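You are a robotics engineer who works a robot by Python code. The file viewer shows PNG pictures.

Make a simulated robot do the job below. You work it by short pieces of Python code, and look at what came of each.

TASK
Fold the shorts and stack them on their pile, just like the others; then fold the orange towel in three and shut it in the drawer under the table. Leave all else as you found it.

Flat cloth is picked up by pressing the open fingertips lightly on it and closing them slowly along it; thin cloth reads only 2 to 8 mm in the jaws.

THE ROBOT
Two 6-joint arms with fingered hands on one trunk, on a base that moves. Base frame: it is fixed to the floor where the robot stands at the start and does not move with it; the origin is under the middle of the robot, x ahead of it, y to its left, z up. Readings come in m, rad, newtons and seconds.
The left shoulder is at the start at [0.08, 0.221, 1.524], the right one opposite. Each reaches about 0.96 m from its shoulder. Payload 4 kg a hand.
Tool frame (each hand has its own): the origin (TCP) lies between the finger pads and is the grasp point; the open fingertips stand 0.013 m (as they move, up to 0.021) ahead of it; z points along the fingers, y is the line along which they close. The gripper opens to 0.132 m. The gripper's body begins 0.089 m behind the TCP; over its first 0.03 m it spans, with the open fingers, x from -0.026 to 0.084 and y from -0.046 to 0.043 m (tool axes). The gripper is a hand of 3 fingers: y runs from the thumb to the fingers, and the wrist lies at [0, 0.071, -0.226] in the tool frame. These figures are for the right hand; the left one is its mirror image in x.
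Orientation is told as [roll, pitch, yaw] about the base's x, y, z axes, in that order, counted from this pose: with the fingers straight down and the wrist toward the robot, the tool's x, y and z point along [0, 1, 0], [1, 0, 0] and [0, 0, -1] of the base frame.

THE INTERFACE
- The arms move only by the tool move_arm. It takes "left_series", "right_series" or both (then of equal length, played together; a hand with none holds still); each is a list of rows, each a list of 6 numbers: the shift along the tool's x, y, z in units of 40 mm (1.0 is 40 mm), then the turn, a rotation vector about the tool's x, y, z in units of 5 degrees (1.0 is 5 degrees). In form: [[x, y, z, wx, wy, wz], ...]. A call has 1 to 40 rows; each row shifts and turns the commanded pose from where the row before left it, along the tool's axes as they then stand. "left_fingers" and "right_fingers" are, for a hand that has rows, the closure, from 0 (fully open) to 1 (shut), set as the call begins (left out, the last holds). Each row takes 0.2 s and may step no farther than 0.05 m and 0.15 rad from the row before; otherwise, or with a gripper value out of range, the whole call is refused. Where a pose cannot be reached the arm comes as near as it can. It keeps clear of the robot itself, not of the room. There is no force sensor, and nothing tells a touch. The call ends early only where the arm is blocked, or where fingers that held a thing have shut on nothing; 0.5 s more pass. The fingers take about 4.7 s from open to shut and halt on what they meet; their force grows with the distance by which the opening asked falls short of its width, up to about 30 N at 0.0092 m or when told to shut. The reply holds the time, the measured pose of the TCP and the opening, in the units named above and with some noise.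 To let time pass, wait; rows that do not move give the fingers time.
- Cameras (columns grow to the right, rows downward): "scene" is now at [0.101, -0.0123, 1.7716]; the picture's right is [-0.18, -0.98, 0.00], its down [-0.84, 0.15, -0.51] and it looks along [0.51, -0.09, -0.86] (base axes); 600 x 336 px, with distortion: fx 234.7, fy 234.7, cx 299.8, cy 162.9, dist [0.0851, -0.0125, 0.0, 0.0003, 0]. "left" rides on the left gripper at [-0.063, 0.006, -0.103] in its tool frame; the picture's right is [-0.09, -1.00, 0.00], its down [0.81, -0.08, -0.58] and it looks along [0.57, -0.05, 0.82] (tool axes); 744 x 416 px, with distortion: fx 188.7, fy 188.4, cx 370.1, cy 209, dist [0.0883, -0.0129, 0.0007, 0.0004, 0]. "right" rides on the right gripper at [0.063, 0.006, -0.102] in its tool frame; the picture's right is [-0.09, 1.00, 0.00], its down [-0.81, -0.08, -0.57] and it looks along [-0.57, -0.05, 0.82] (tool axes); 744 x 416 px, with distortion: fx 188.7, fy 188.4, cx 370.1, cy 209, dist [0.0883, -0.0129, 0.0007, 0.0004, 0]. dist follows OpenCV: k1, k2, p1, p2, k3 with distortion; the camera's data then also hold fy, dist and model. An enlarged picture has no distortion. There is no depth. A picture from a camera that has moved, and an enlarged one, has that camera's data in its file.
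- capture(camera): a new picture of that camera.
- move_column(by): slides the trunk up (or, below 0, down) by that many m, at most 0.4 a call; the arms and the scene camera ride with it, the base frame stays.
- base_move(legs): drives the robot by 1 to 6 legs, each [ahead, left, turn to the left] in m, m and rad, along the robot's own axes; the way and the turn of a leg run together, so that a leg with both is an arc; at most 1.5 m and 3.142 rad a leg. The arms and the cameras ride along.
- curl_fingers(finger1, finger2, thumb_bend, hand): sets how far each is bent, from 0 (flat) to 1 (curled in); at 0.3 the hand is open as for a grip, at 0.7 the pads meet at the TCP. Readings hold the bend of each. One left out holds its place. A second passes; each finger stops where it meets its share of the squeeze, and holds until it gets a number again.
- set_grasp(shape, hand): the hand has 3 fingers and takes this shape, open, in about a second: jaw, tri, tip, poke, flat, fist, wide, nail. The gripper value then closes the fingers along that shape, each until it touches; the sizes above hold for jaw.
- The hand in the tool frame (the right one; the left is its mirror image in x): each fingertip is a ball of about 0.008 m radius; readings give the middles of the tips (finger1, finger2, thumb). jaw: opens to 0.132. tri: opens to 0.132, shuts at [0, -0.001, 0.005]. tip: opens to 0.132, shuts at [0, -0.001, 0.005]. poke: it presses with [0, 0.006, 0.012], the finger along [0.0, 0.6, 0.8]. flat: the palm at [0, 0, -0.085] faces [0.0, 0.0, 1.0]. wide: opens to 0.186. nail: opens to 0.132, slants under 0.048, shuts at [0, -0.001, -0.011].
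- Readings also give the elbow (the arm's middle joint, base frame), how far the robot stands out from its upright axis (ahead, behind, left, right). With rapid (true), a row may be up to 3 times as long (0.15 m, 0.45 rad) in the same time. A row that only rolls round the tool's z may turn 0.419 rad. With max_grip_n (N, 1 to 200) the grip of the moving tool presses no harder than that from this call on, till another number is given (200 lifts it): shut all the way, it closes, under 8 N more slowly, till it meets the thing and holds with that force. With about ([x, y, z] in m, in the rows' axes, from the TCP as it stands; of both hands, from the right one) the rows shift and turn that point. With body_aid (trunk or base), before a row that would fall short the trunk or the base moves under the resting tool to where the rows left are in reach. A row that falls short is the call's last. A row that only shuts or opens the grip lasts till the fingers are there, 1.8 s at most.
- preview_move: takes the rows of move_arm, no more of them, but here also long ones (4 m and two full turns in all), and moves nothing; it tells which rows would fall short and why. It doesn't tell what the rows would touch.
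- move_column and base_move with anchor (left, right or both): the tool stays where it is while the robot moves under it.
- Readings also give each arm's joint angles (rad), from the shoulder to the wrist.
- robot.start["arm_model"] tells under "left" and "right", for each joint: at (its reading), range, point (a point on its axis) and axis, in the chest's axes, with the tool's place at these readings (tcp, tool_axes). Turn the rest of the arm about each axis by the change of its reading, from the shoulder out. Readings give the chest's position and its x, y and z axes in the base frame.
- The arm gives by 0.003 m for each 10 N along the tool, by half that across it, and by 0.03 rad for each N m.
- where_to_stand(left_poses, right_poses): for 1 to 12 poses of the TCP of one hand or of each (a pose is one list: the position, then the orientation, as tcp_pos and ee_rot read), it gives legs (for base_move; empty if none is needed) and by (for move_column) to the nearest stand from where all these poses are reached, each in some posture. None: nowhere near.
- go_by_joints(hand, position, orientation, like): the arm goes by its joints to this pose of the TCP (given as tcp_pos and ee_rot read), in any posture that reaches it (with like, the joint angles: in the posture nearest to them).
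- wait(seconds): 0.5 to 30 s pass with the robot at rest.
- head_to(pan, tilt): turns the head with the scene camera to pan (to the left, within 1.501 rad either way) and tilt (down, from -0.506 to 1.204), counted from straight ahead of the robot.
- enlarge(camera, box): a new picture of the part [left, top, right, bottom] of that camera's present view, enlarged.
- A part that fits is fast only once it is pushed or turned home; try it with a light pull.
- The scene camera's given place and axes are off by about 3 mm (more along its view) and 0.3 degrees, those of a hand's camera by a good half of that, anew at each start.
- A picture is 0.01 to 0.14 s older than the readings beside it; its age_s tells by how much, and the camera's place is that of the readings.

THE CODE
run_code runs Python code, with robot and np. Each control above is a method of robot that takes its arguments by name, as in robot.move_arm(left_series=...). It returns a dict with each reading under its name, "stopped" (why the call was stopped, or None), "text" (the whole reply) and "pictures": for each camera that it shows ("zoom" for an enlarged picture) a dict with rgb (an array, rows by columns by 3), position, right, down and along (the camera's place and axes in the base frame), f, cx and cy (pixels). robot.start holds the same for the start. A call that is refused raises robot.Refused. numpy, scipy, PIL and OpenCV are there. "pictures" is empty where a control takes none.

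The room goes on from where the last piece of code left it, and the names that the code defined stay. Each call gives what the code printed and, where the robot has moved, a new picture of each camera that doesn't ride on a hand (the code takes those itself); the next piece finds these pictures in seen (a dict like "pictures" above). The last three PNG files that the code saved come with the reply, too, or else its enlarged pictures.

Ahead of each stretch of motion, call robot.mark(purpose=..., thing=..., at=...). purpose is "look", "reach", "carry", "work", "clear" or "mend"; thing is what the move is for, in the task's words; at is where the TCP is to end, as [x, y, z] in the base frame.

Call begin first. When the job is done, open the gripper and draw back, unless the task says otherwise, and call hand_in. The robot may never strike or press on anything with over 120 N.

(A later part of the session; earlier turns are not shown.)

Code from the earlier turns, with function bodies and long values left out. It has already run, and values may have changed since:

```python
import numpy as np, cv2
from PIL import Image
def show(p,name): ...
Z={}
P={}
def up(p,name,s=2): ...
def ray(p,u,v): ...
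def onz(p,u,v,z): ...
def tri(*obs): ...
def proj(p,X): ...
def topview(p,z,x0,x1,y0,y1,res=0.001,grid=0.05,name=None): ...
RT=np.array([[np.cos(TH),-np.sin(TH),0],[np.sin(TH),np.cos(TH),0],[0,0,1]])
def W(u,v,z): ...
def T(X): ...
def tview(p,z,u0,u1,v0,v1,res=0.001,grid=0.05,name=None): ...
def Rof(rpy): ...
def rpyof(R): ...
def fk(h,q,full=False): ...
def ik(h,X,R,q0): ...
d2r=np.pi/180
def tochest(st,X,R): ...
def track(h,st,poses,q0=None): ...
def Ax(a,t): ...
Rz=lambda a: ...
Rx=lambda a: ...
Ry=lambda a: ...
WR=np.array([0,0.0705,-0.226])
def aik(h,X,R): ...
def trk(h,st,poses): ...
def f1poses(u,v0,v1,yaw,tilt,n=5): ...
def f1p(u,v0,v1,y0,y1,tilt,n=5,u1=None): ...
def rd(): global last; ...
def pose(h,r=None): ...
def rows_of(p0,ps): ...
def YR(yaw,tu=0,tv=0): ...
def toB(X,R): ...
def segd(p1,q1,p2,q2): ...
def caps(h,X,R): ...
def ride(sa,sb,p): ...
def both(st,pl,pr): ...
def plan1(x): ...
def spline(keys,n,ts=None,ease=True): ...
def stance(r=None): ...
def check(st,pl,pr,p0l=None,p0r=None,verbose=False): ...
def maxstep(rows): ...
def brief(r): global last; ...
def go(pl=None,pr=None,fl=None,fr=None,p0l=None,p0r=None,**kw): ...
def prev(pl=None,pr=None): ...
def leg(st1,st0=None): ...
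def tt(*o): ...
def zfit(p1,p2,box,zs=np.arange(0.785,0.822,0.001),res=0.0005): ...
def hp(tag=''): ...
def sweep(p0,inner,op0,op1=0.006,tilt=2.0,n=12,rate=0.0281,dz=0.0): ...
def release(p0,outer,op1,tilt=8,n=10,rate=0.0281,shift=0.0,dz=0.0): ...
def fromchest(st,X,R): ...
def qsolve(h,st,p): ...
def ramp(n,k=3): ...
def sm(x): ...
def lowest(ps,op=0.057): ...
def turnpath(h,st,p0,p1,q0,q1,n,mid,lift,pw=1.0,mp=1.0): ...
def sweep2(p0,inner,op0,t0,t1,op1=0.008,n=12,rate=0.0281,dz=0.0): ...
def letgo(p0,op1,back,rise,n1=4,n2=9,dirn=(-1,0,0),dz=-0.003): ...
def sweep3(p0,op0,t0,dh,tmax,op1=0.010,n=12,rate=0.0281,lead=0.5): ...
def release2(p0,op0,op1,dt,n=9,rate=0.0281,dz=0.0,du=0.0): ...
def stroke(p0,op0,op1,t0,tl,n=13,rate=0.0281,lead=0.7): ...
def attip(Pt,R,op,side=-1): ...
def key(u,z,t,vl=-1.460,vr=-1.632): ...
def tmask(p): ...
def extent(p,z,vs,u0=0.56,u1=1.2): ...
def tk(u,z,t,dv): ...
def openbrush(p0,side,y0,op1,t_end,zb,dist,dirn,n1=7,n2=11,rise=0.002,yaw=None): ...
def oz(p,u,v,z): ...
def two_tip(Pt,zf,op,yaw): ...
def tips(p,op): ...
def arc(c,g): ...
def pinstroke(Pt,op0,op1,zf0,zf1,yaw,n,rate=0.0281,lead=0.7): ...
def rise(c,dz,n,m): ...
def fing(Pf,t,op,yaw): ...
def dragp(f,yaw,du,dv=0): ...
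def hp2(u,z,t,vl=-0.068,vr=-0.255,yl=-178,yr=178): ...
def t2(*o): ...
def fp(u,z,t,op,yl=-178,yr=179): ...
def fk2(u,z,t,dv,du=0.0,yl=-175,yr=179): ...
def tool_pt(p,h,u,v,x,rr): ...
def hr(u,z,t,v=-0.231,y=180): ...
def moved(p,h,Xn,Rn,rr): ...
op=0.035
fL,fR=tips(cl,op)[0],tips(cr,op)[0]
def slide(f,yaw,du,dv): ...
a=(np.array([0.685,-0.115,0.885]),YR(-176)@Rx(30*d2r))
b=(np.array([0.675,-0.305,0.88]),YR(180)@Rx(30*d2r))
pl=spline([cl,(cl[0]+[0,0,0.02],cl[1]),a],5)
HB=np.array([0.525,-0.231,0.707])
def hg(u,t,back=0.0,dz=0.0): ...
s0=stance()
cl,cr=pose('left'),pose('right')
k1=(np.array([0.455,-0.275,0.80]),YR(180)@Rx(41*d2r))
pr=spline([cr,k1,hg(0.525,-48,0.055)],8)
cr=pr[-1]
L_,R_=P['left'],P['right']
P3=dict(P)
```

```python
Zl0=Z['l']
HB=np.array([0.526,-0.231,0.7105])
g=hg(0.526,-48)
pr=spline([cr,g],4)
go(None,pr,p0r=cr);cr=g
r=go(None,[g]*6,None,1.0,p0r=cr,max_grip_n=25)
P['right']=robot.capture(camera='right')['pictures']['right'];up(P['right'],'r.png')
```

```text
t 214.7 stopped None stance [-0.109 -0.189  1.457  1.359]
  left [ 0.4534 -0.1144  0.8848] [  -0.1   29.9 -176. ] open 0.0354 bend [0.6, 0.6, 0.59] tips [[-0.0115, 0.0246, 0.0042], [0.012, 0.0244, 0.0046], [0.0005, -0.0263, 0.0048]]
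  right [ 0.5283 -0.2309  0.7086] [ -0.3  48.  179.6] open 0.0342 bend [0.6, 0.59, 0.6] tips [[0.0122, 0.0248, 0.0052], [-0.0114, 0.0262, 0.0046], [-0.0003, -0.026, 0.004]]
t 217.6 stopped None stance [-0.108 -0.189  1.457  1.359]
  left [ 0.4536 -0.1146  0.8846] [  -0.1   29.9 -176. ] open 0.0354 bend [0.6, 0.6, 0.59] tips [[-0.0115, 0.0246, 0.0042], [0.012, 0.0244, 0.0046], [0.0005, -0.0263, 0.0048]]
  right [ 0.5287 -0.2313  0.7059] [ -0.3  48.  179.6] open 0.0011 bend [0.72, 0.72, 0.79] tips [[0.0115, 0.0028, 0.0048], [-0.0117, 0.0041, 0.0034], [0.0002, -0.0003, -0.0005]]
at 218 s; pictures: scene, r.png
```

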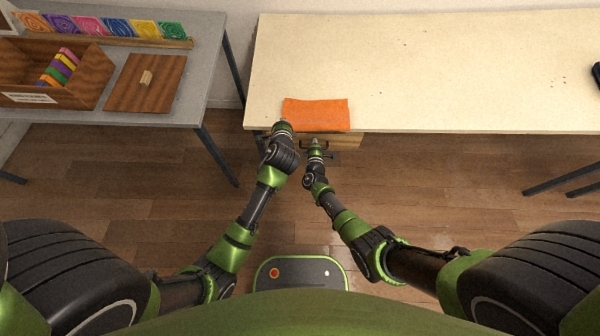

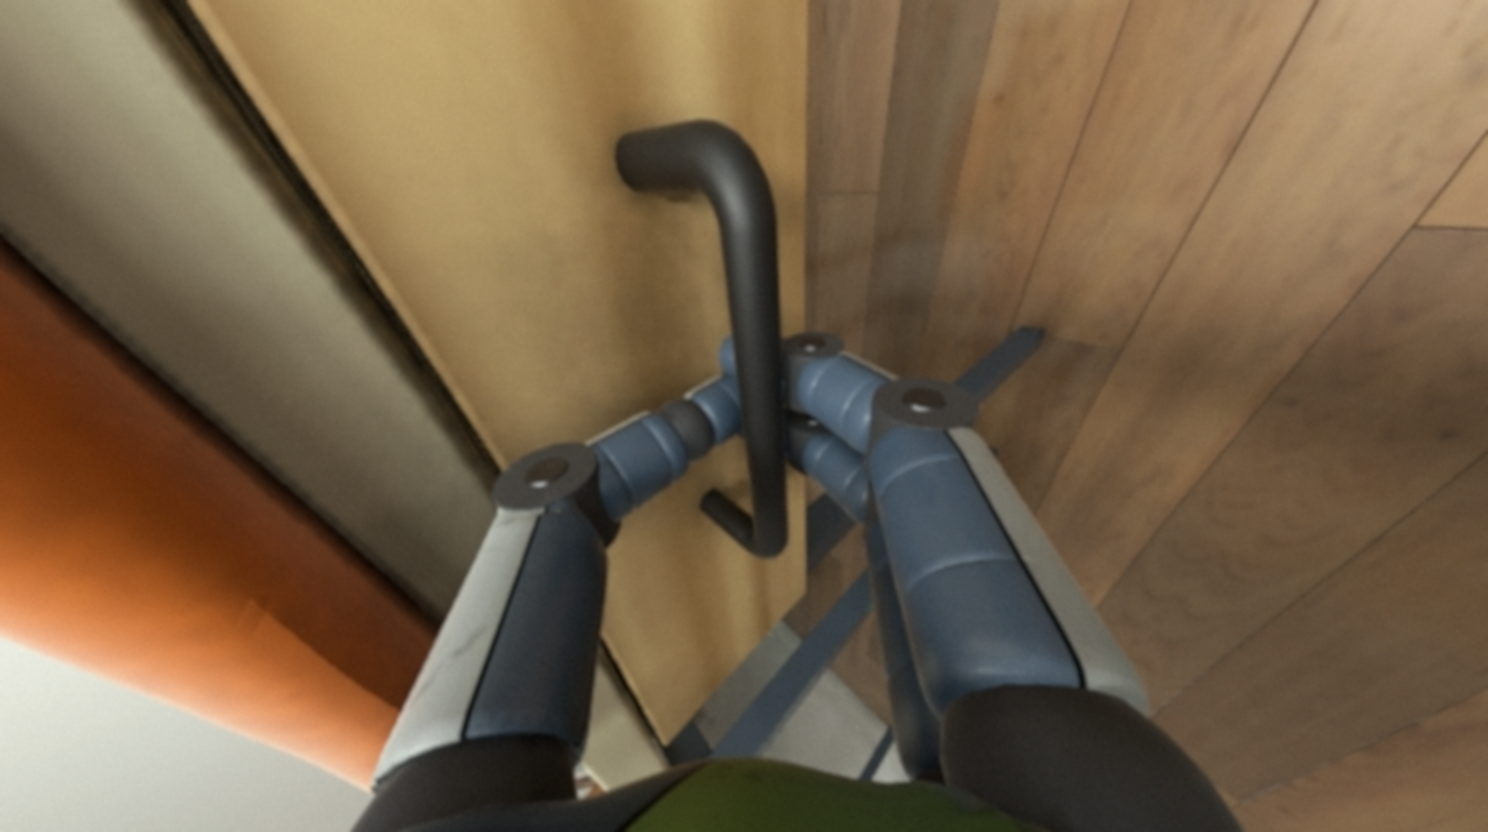

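```python
v=np.array([0.5,1,2,3,3.5,3.5,3.5,3.5,3.5,3,2,1.]);s=np.cumsum(v)/v.sum()
pr=[hg(0.526-0.20*a,-48+10*a,dz=0.001) for a in s]
check(stance(),[cl]*len(pr),pr)
robot.mark(purpose='work',thing='drawer',at=list(W(*pr[-1][0])))
go(None,pr,p0r=cr);cr=pr[-1]
hp()
Z['s']=robot.enlarge(camera='scene',box=[245,85,405,205])['pictures']['zoom'];up(Z['s'],'sz.png',2)
```

```text
margins L,R,gap,torso [0.584 0.636 0.07  0.053] at [ 0  0  0 11] min elbow [1.92 0.97] max dq [0.   0.09]
t 220.5 stopped None stance [-0.108 -0.189  1.462  1.359]
  left [ 0.4537 -0.1146  0.8844] [  -0.1   29.9 -176. ] open 0.0354 bend [0.6, 0.6, 0.59] tips [[-0.0115, 0.0246, 0.0042], [0.012, 0.0244, 0.0046], [0.0005, -0.0263, 0.0048]]
  right [ 0.3302 -0.2311  0.7045] [ -0.1  38.3 179.7] open 0.0 bend [0.72, 0.72, 0.79] tips [[0.0133, 0.0038, 0.0036], [-0.0123, 0.004, 0.0041], [0.0, 0.0003, -0.0019]]
at 221 s; pictures: scene, l.png, r.png, sz.png
```

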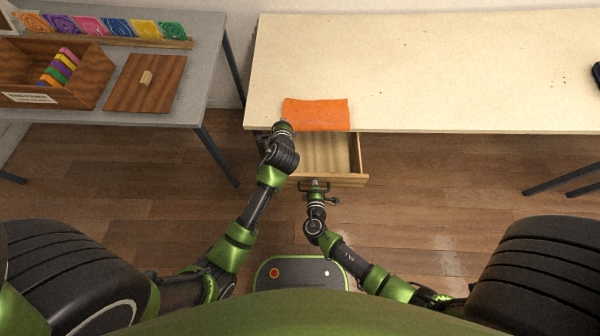

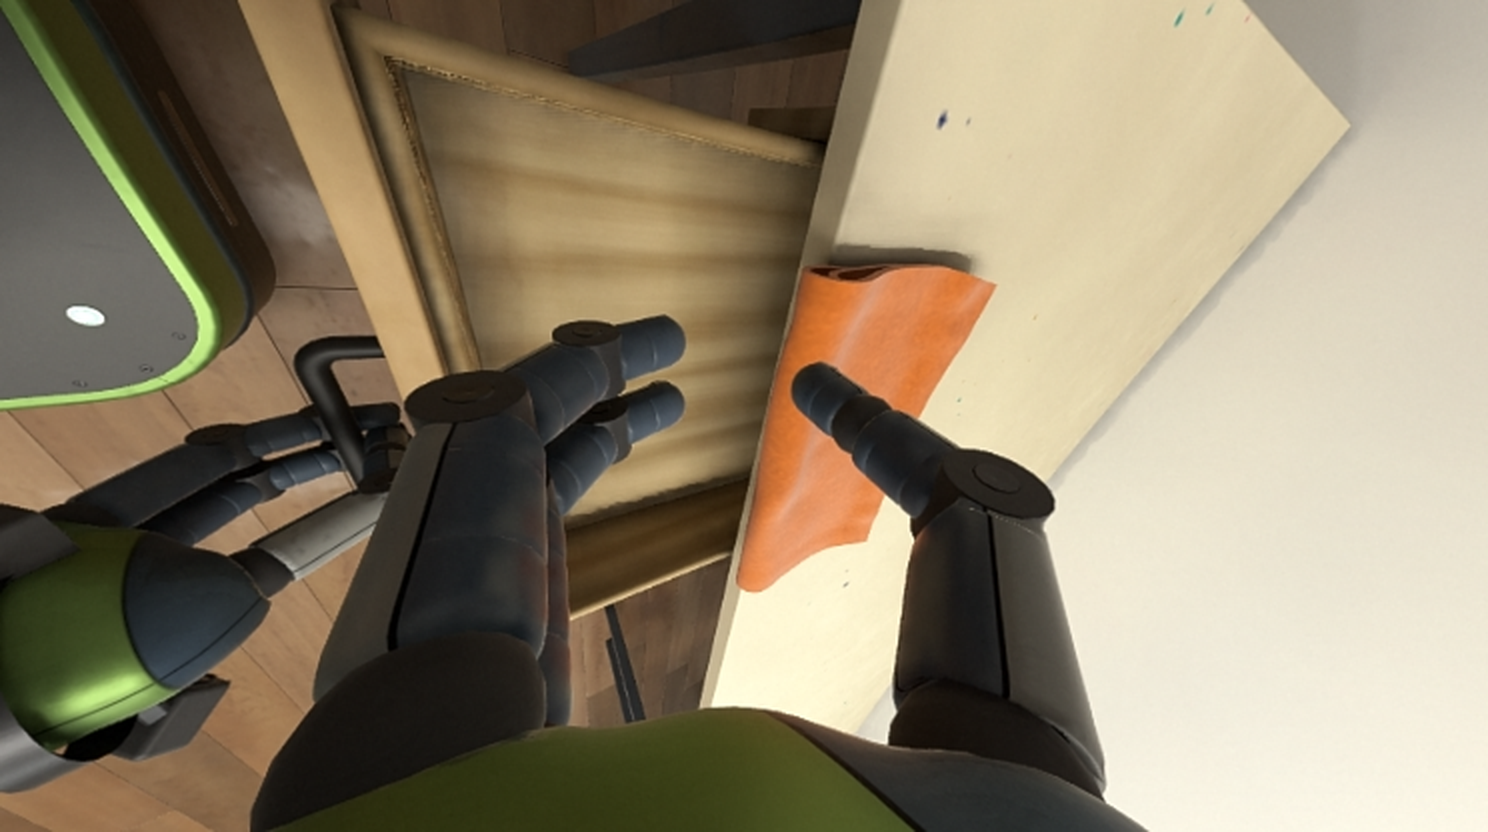

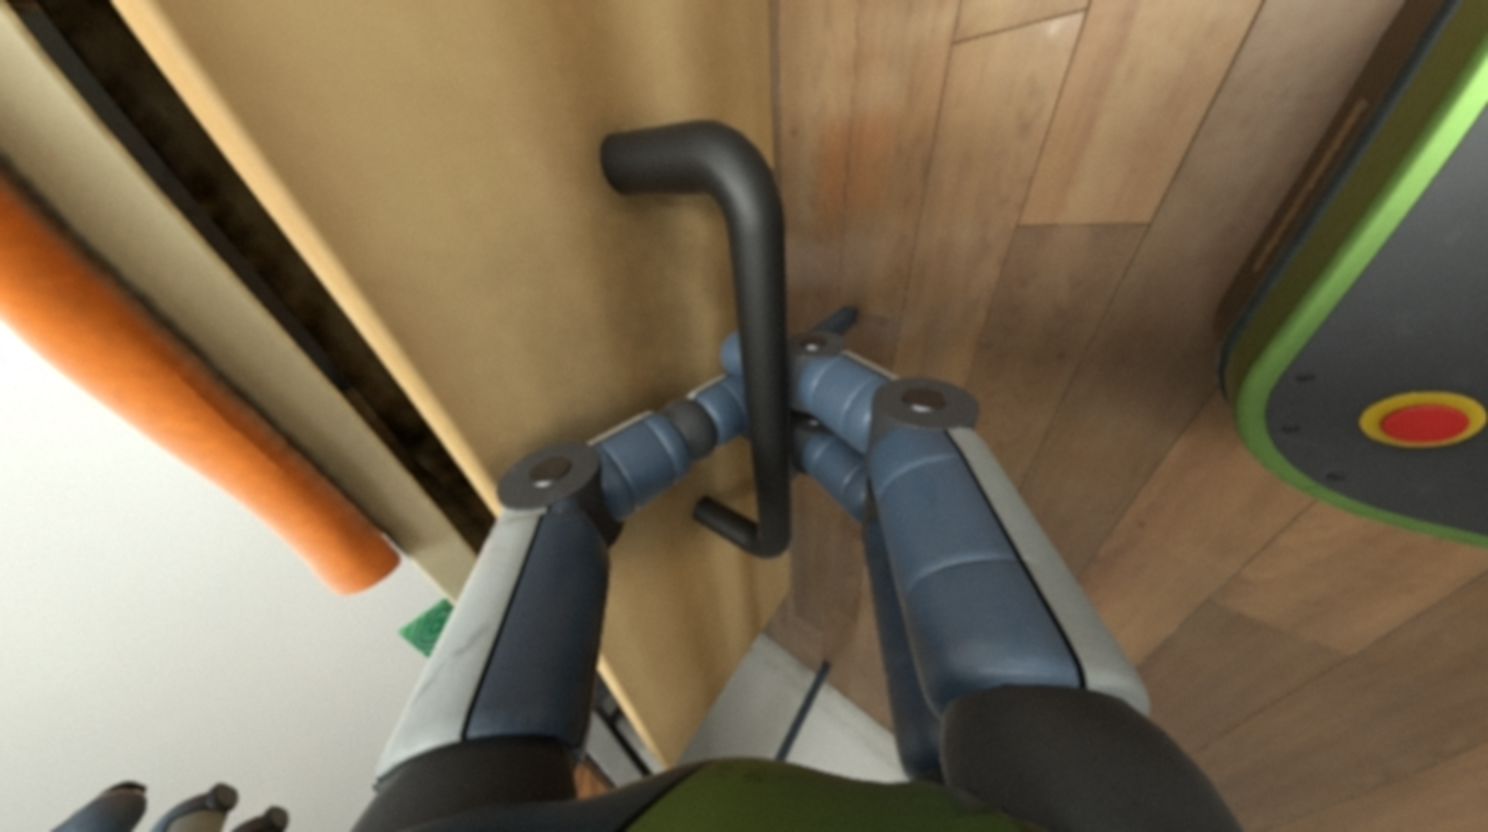

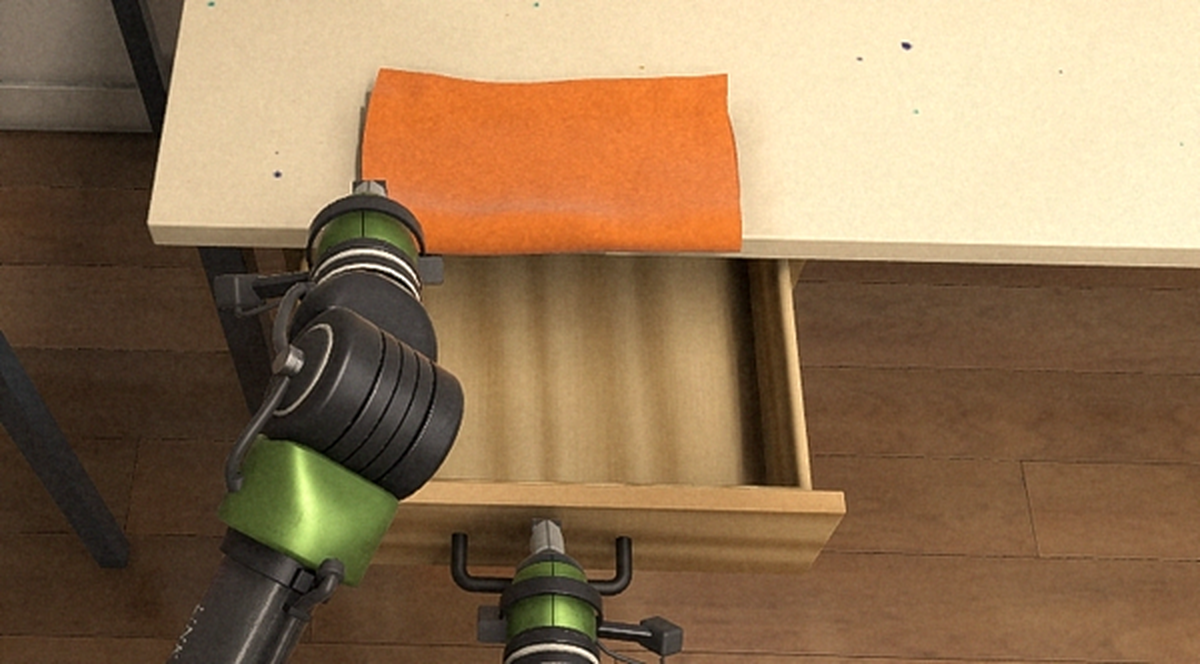

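```python
def pullto(u0,u1,t0,t1,n):
    global cr
    pr=[hg(u0+(u1-u0)*i/n,t0+(t1-t0)*i/n,dz=0.002) for i in range(1,n+1)]
    check(stance(),[cl]*n,pr)
    r=go(None,pr,p0r=cr);cr=pr[-1]
    lag=pose('right')[0][0]-cr[0][0];print('lag',lag)
    return r['stopped'] is None and lag<0.0035 and r['right_opening']<0.006 and r['right_bend'][2]>0.75
if pullto(0.326,0.290,-38,-35,4): pullto(0.290,0.255,-35,-33,4)
hp()
Z['s']=robot.enlarge(camera='scene',box=[245,85,405,225])['pictures']['zoom'];up(Z['s'],'sz.png',2)
```

```text
margins L,R,gap,torso [0.583 0.798 0.131 0.047] at [0 3 1 3] min elbow [1.92 1.56] max dq [0.   0.03]
t 221.8 stopped None stance [-0.108 -0.19   1.457  1.359]
  left [ 0.4538 -0.1149  0.8845] [  -0.1   29.9 -176. ] open 0.0354 bend [0.6, 0.6, 0.59] tips [[-0.0115, 0.0246, 0.0042], [0.012, 0.0244, 0.0046], [0.0005, -0.0263, 0.0048]]
  right [ 0.2945 -0.231   0.7044] [ -0.1  35.5 179.8] open 0.0 bend [0.72, 0.72, 0.79] tips [[0.0133, 0.0038, 0.0036], [-0.0125, 0.0047, 0.0044], [0.0, 0.0003, -0.0019]]
lag 0.0021884443860211156
margins L,R,gap,torso [0.582 0.752 0.132 0.034] at [0 3 0 3] min elbow [1.92 1.63] max dq [0.   0.03]
t 223.0 stopped None stance [-0.109 -0.19   1.462  1.359]
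  left [ 0.4536 -0.1147  0.8845] [  -0.1   29.9 -176. ] open 0.0354 bend [0.6, 0.6, 0.59] tips [[-0.0115, 0.0246, 0.0042], [0.012, 0.0244, 0.0046], [0.0005, -0.0263, 0.0048]]
  right [ 0.2588 -0.2311  0.7038] [ -0.1  33.3 179.8] open 0.0 bend [0.72, 0.72, 0.79] tips [[0.0133, 0.0038, 0.0036], [-0.0125, 0.0047, 0.0044], [0.0, 0.0003, -0.0019]]
lag 0.0016074252940521117
at 223 s; pictures: scene, l.png, r.png, sz.png
```

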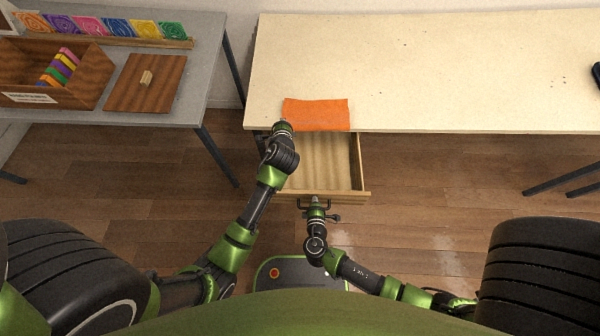

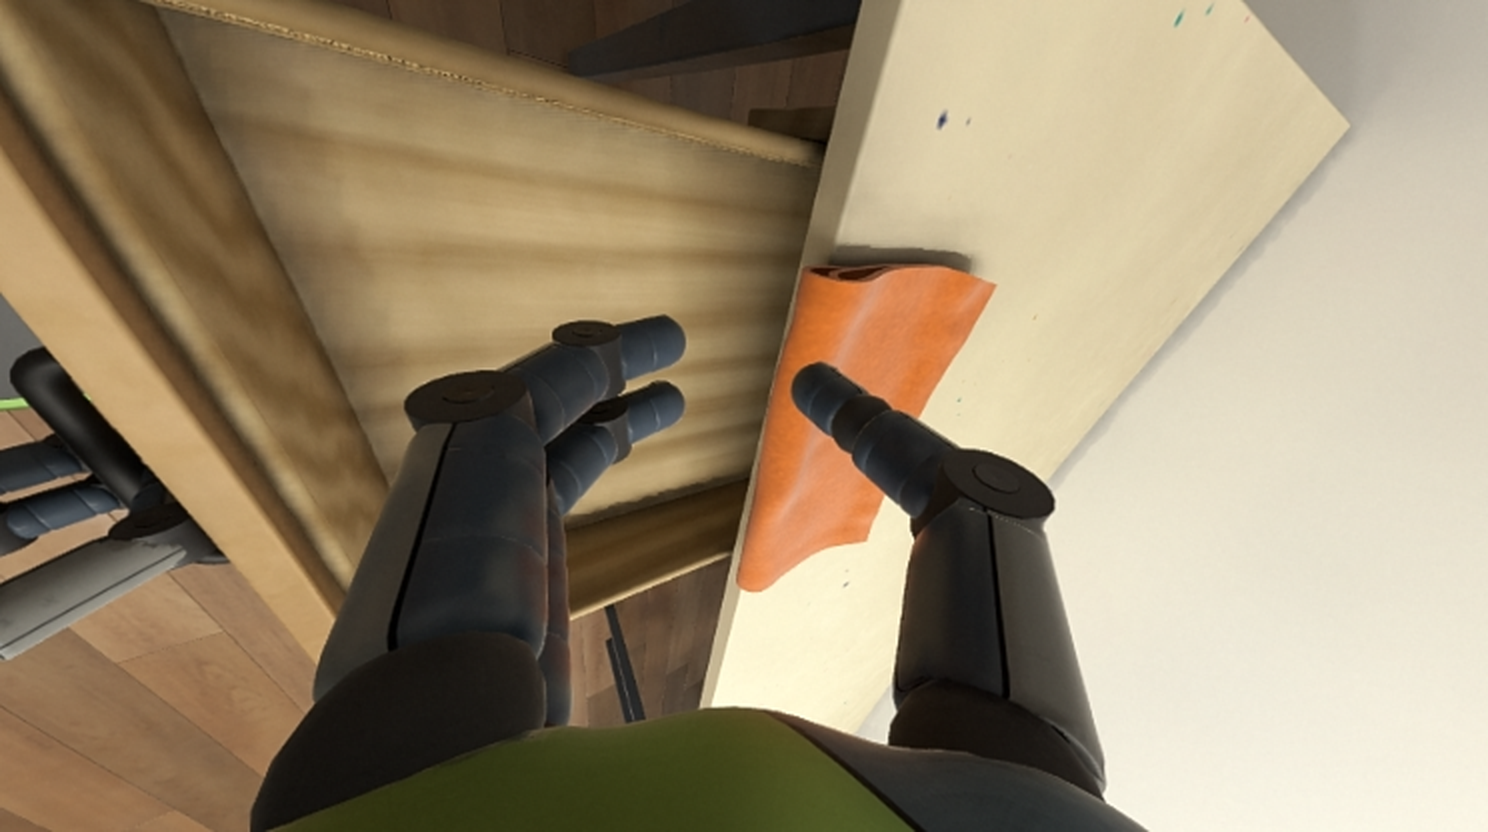

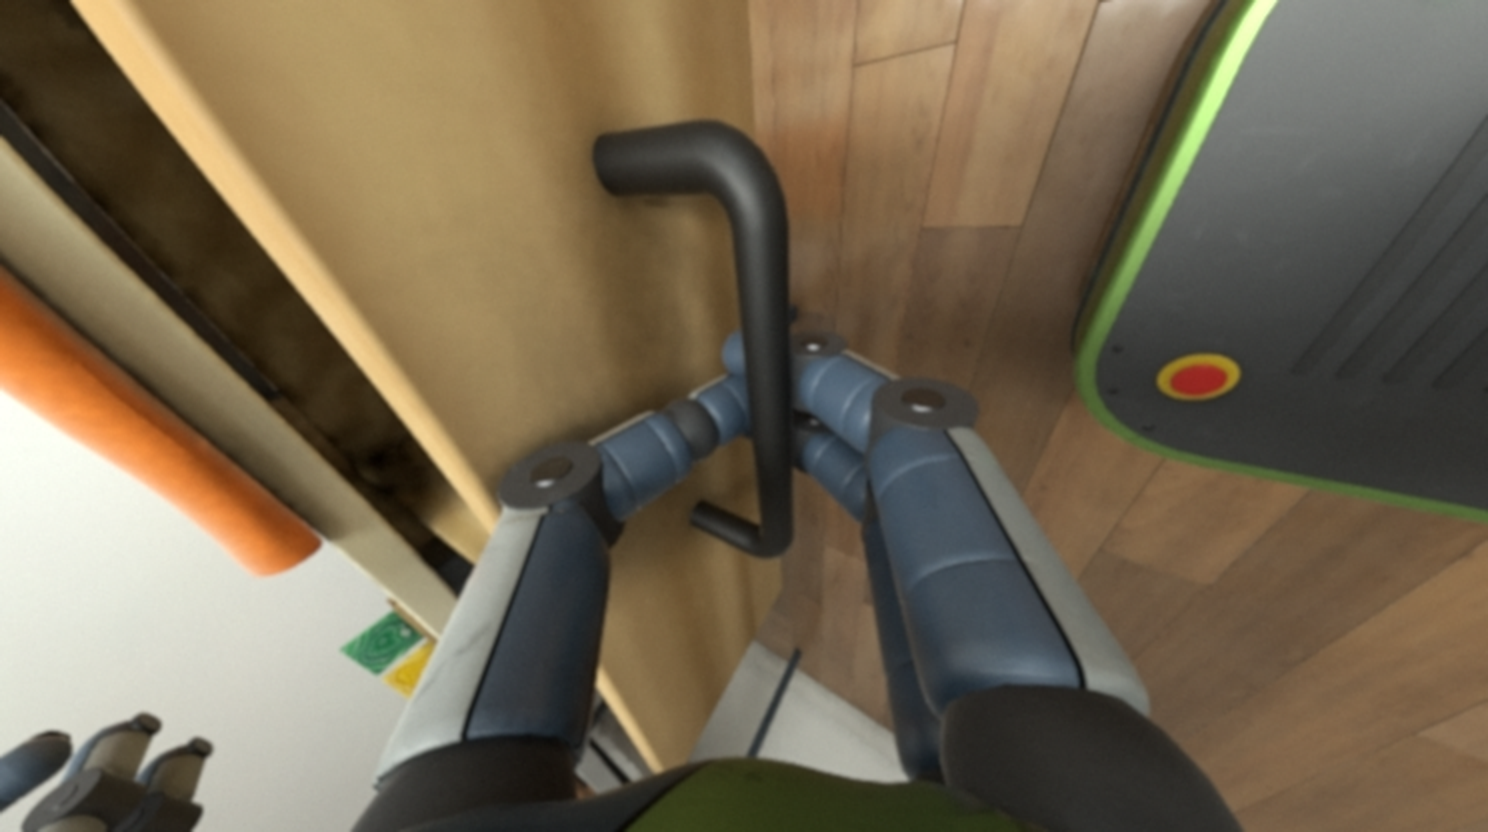

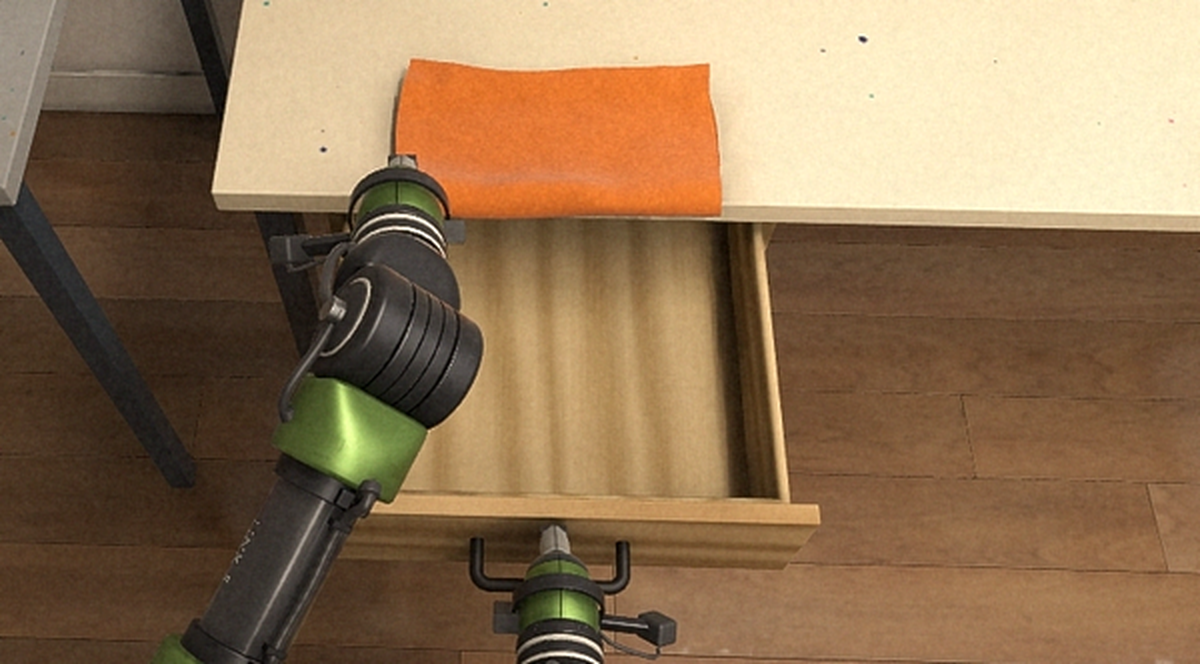

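```python
L_,R_=P['left'],P['right']
def rayT(p,u,v): o,d=ray(p,u/2,v/2);return T(o),RT.T@d
def line2(ax,*obs):
    """line along axis ax seen in several pictures: least squares in the other two coordinates"""
    k=[i for i in range(3) if i!=ax];A=[];b=[]
    for p,u,v in obs:
        o,d=rayT(p,u,v);n=np.array([-d[k[1]],d[k[0]]]);n/=np.linalg.norm(n);A.append(n);b.append(n@o[k])
    x=np.linalg.lstsq(np.array(A),np.array(b),rcond=None)[0];return x.round(4),(np.array(A)@x-b).round(4)
Zs=Z['s']
print('right floor line',line2(0,(L_,570,520),(L_,748,477),(Zs,729,230),(Zs,750,495)))
print('right wall top inner',line2(0,(L_,572,612),(L_,728,551),(Zs,751,230),(Zs,779,495)))
print('front panel top outer',line2(1,(R_,75,5),(R_,478,510),(Zs,600,521),(Zs,815,524)),line2(1,(L_,30,325),(L_,290,655),(Zs,600,521),(Zs,815,524)))
print('front panel top inner',line2(1,(L_,30,190),(L_,320,600),(Zs,600,502),(Zs,815,505)))
for z in (0.655,0.66,0.665,0.67): print(z,'front floor line',oz(L_,200,70,z),oz(L_,385,480,z))
print('left wall top inner',oz(L_,400,62,0.745),oz(L_,800,163,0.745))
def onv(p,u,v,vv): o,d=rayT(p,u,v);return (o+d*(vv-o[1])/d[1]).round(4)
for nm,u,v in [('apex',190,278),('inner apex',237,290),('curl front',350,310),('curl tip',405,340),('curl base',455,288),('top peak',520,366),('top flat',800,288),('N',1297,397)]:
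    print(nm,onv(Zl0,u,v,-0.092),onv(Zl0,u,v,-0.094))
print('apex tri',t2((L_,805,268),(R_,0,0))[0] if 0 else '', oz(Zs,720,214,0.812))
```

```text
right floor line (array([-0.4204,  0.6415]), array([-0.0046,  0.0045,  0.0009, -0.0007]))
right wall top inner (array([-0.4164,  0.7479]), array([-0.0008,  0.0008, -0.0009,  0.0009]))
front panel top outer (array([0.2752, 0.7737]), array([-0.0004,  0.0004,  0.001 , -0.001 ])) (array([0.2789, 0.7633]), array([-0.0026,  0.0025,  0.001 , -0.0009]))
front panel top inner (array([0.2958, 0.76  ]), array([-0.001,  0.001,  0.001, -0.001]))
0.655 front floor line [ 0.312  -0.0671  0.655 ] [ 0.3067 -0.3002  0.655 ]
0.66 front floor line [ 0.3133 -0.0669  0.66  ] [ 0.3081 -0.2963  0.66  ]
0.665 front floor line [ 0.3146 -0.0667  0.665 ] [ 0.3095 -0.2925  0.665 ]
0.67 front floor line [ 0.3159 -0.0666  0.67  ] [ 0.3109 -0.2886  0.67  ]
left wall top inner [ 0.384  -0.0498  0.745 ] [ 0.5655 -0.0506  0.745 ]
apex [ 0.5235 -0.092   0.8186] [ 0.5309 -0.094   0.81  ]
inner apex [ 0.5258 -0.092   0.822 ] [ 0.5334 -0.094   0.8135]
curl front [ 0.5338 -0.092   0.8272] [ 0.5417 -0.094   0.819 ]
curl tip [ 0.5319 -0.092   0.8359] [ 0.5398 -0.094   0.8282]
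curl base [ 0.5543 -0.092   0.8183] [ 0.5635 -0.094   0.8096]
top peak [ 0.5381 -0.092   0.8426] [ 0.5463 -0.094   0.8353]
top flat [ 0.6098 -0.092   0.8122] [ 0.6221 -0.094   0.8032]
N [ 0.6418 -0.092   0.8486] [ 0.6559 -0.094   0.8416]
apex tri  [ 0.5368 -0.3733  0.812 ]
at 223 s; pictures: none, as the robot has not moved
```

```python
b,e=line2(1,(R_,762,260),(R_,768,350),(R_,775,500),(L_,85,435),(L_,115,470));print('bar',b,e, 'scene',oz(Zs,510,585,0.711),oz(Zs,478,540,0.711))
print('root',oz(R_,600,162,0.711),oz(R_,695,513,0.711))
X,R=pose('right');print('bar in tool',R.T@(np.array([b[0],X[1],b[1]])-X),cr[0],X)
VL,VR=-0.151,-0.311
def fp(u,z,t,op,yl=-180,yr=180): return fing([u,VL,z],t,op,yl),fing([u,VR,z],t,op,yr)
for t in (-45,-50,-55):
    a,b_=fp(0.50,0.785,t,0.06);print(t,np.round(both(stance(),a,b_)[:4],3),tips(a,0.06)[:,[0,2]].ravel(),a[0]+a[1]@WR)
```

```text
bar [0.244  0.7104] [ 0.      0.0003 -0.0003 -0.0002  0.0002] scene [ 0.2396 -0.2021  0.711 ] [ 0.2769 -0.1751  0.711 ]
root [ 0.2874 -0.2919  0.711 ] [ 0.2848 -0.1669  0.711 ]
bar in tool [ 0.      0.0087 -0.0136] [ 0.2572 -0.231   0.7091] [ 0.2588 -0.2311  0.7038]
-45 [1.119 0.99  0.05  0.065] [0.5    0.785  0.553  0.8394] [ 0.3137 -0.151   0.9254]
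-50 [1.08  0.949 0.05  0.062] [0.5    0.785  0.5481 0.8439] [ 0.3022 -0.151   0.9086]
-55 [0.847 0.609 0.05  0.061] [0.5    0.785  0.5428 0.8478] [ 0.2921 -0.151   0.8909]
at 223 s; pictures: none, as the robot has not moved
```

```python
HB=np.array([0.244,-0.231,0.7104])
def hb(zz,t,dy=0.0,u=None):
    R=YR(180)@Rx(-t*d2r);return (np.array([HB[0] if u is None else u,HB[1],HB[2]])+R@[0,-dy,zz],R)
pr=[hb(0.012,-33,0.007),hb(0.011,-33,0.005),hb(0.009,-33,0.003),hb(0.007,-33,0.001),hb(0.004,-32),hb(-0.004,-31),hb(-0.016,-30),hb(-0.028,-29)]
check(stance(),[cl]*len(pr),pr);print([p[0][[0,2]] for p in pr])
G=fp(0.505,0.784,-50,0.07)
k=[(np.array([0.238,-0.238,0.79]),YR(180)@Rx(29*d2r)),(np.array([0.29,-0.265,0.835]),YR(180)@Rx(34*d2r)),(np.array([0.42,-0.305,0.84]),YR(180)@Rx(44*d2r))]
pr2=spline([pr[-1]]+k+[G[1]],15);pl2=[cl]*6+spline([cl,G[0]],9)
check(stance(),pl2,pr2);print(np.array([[p[0][0],z] for p,z in zip(pr2,lowest(pr2,0.07))]).round(3).T)
robot.mark(purpose='clear',thing='drawer',at=list(W(*pr[-1][0])))
go(None,pr,None,0.73,p0r=cr);cr=pr[-1]
robot.mark(purpose='reach',thing='orange towel',at=list(W(*G[1][0])))
go(pl2,pr2,0.47,0.47,p0l=cl,p0r=cr);cl,cr=pl2[-1],pr2[-1]
hp()
Z['s']=robot.enlarge(camera='scene',box=[245,85,405,225])['pictures']['zoom'];up(Z['s'],'sz.png',2)
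```

```text
margins L,R,gap,torso [0.583 0.697 0.115 0.024] at [0 7 7 7] min elbow [1.92 1.65] max dq [0.   0.05]
[array([0.2564, 0.7041]), array([0.2542, 0.7039]), array([0.2514, 0.7045]), array([0.2487, 0.7051]), array([0.2461, 0.707 ]), array([0.2419, 0.7138]), array([0.236 , 0.7243]), array([0.2304, 0.7349])]
margins L,R,gap,torso [0.583 0.463 0.05  0.024] at [ 0  4 14  0] min elbow [1.41 1.54] max dq [0.21 0.18]
[[0.231 0.234 0.244 0.263 0.286 0.309 0.334 0.36  0.387 0.414 0.442 0.47
  0.499 0.519 0.529]
 [0.716 0.742 0.768 0.788 0.798 0.799 0.8   0.8   0.799 0.799 0.797 0.792
  0.784 0.779 0.776]]
t 225.1 stopped None stance [-0.111 -0.19   1.457  1.359]
  left [ 0.4532 -0.1148  0.8847] [  -0.1   29.9 -176. ] open 0.0354 bend [0.6, 0.6, 0.59] tips [[-0.0115, 0.0246, 0.0042], [0.012, 0.0244, 0.0046], [0.0005, -0.0263, 0.0048]]
  right [ 0.2297 -0.2313  0.7343] [ -0.1  28.9 180. ] open 0.0353 bend [0.59, 0.59, 0.59] tips [[0.0116, 0.0258, 0.0048], [-0.0123, 0.026, 0.0053], [0.0008, -0.0268, 0.0038]]
t 228.6 stopped None stance [-0.11  -0.19   1.457  1.359]
  left [ 0.5286 -0.1511  0.8204] [ -0.2  50.1 179.8] open 0.0685 bend [0.49, 0.49, 0.49] tips [[-0.0116, 0.0419, 0.005], [0.0113, 0.0428, 0.0051], [-0.0001, -0.044, 0.0043]]
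  right [ 0.5285 -0.311   0.8205] [ -0.3  49.9 179.7] open 0.0696 bend [0.49, 0.49, 0.49] tips [[0.0119, 0.0436, 0.0048], [-0.0121, 0.0436, 0.0047], [-0.0001, -0.0444, 0.0037]]
at 229 s; pictures: scene, l.png, r.png, sz.png
```

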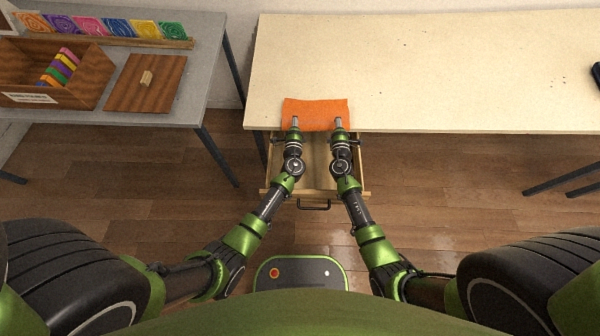

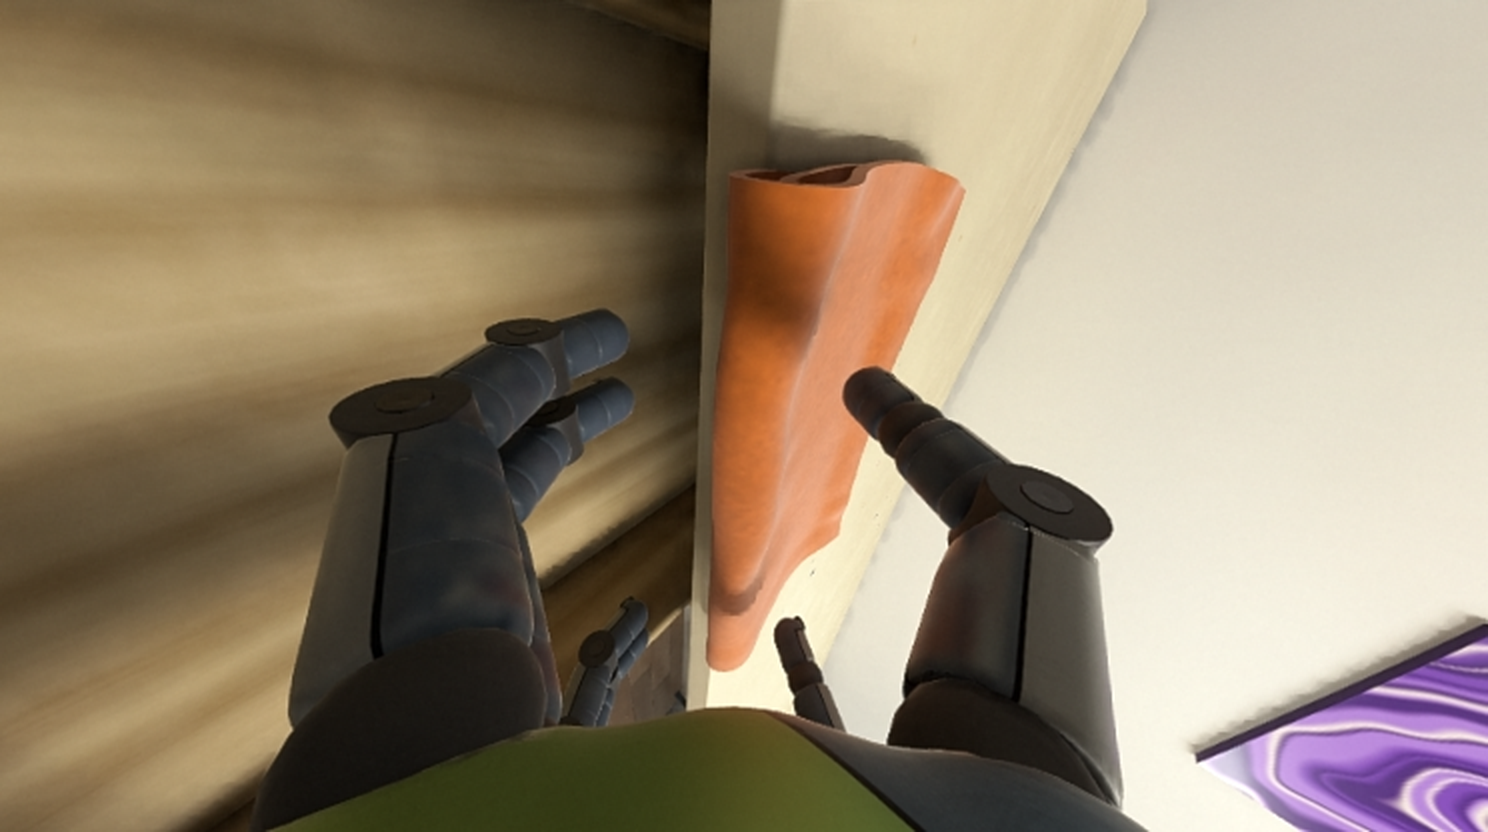

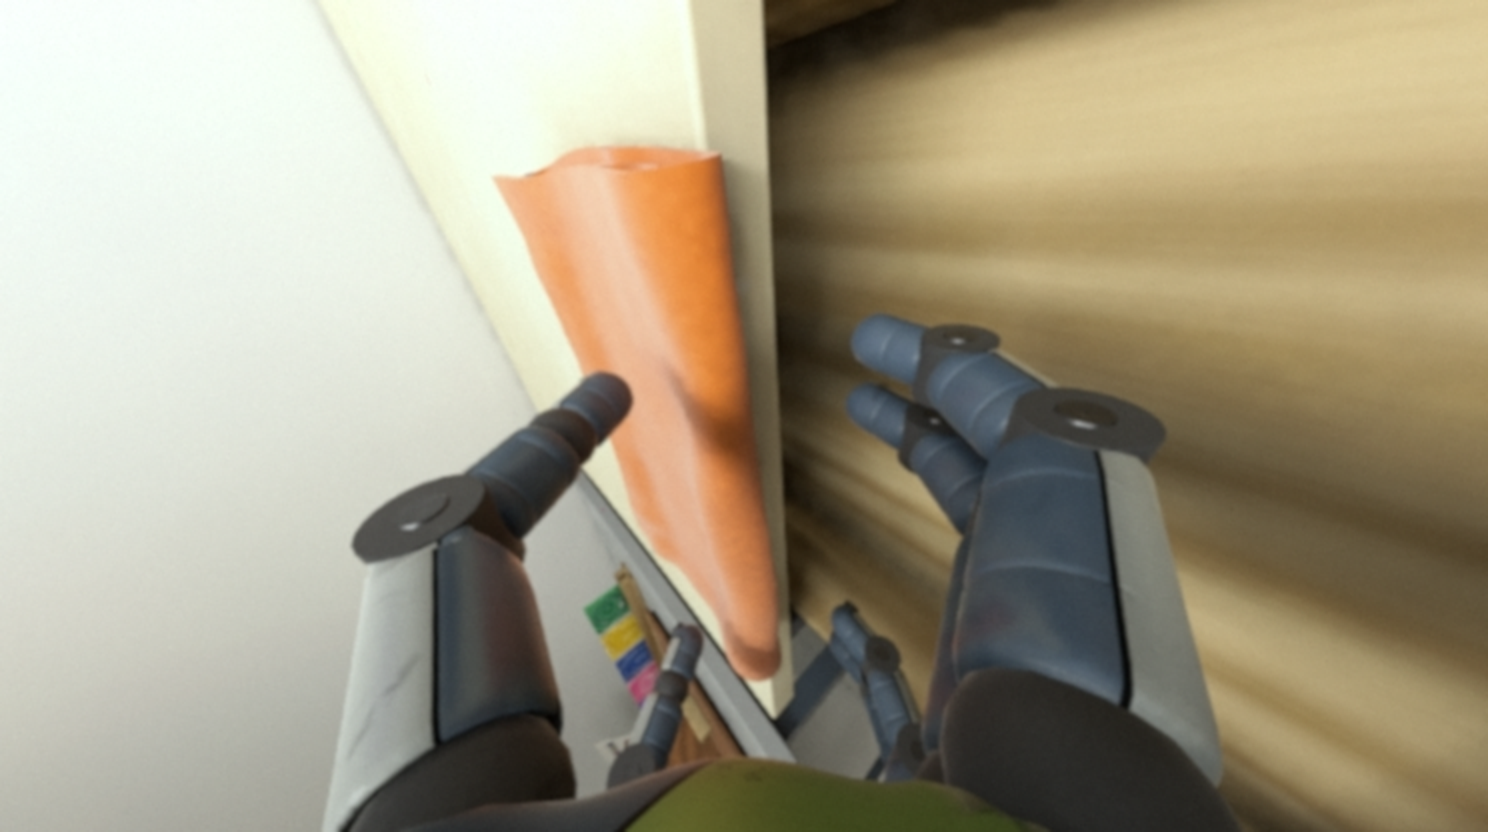

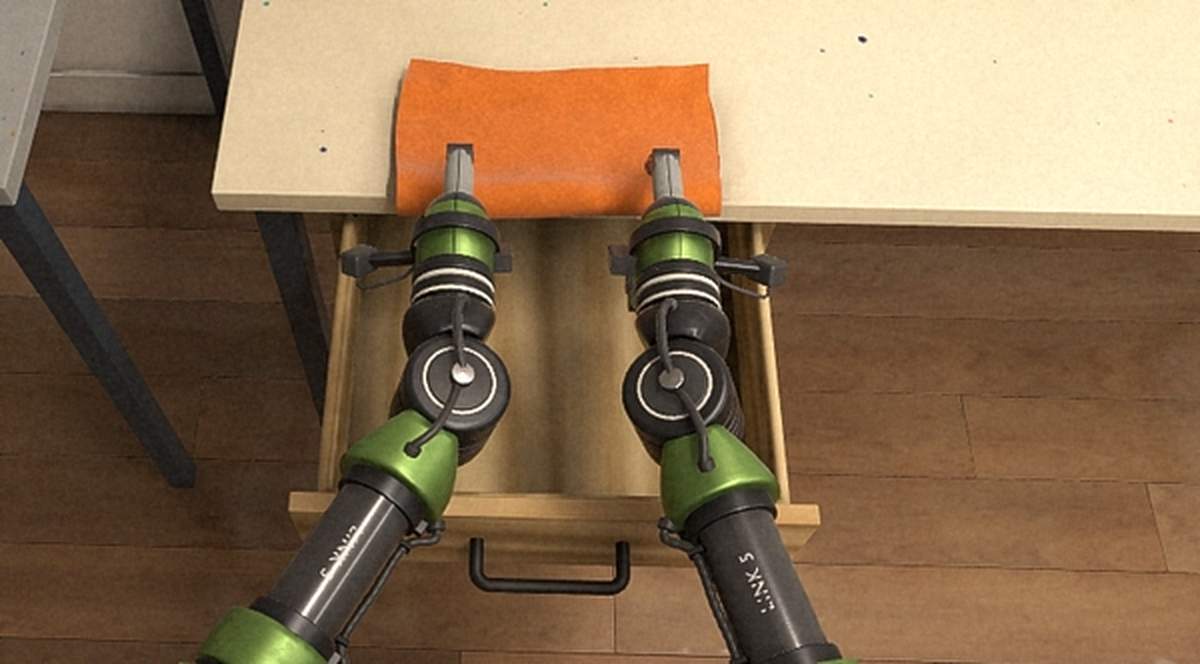

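```python
L_,R_=P['left'],P['right']
Z['l']=robot.enlarge(camera='left',box=[355,55,495,130])['pictures']['zoom'];up(Z['l'],'lz.png',2)
Z['r']=robot.enlarge(camera='right',box=[235,50,375,125])['pictures']['zoom'];up(Z['r'],'rz.png',2)
Lq=P3['left']
a=tview(L_,0.652,0.30,0.66,-0.46,0.0,res=0.0008,grid=0.05);b=tview(R_,0.652,0.30,0.66,-0.46,0.0,res=0.0008,grid=0.05);c=tview(Z['s'],0.652,0.30,0.66,-0.46,0.0,res=0.0008,grid=0.05)
Image.fromarray(np.hstack([a,b,c])).save('tv.png')
print('right floor line',line2(0,(L_,545,588),(L_,690,487),(R_,770,47),(R_,900,0)))
```

```text
right floor line (array([-0.4139,  0.6545]), array([-0.0008,  0.0008,  0.0002, -0.0002]))
at 229 s; pictures: lz.png, rz.png, tv.png
```

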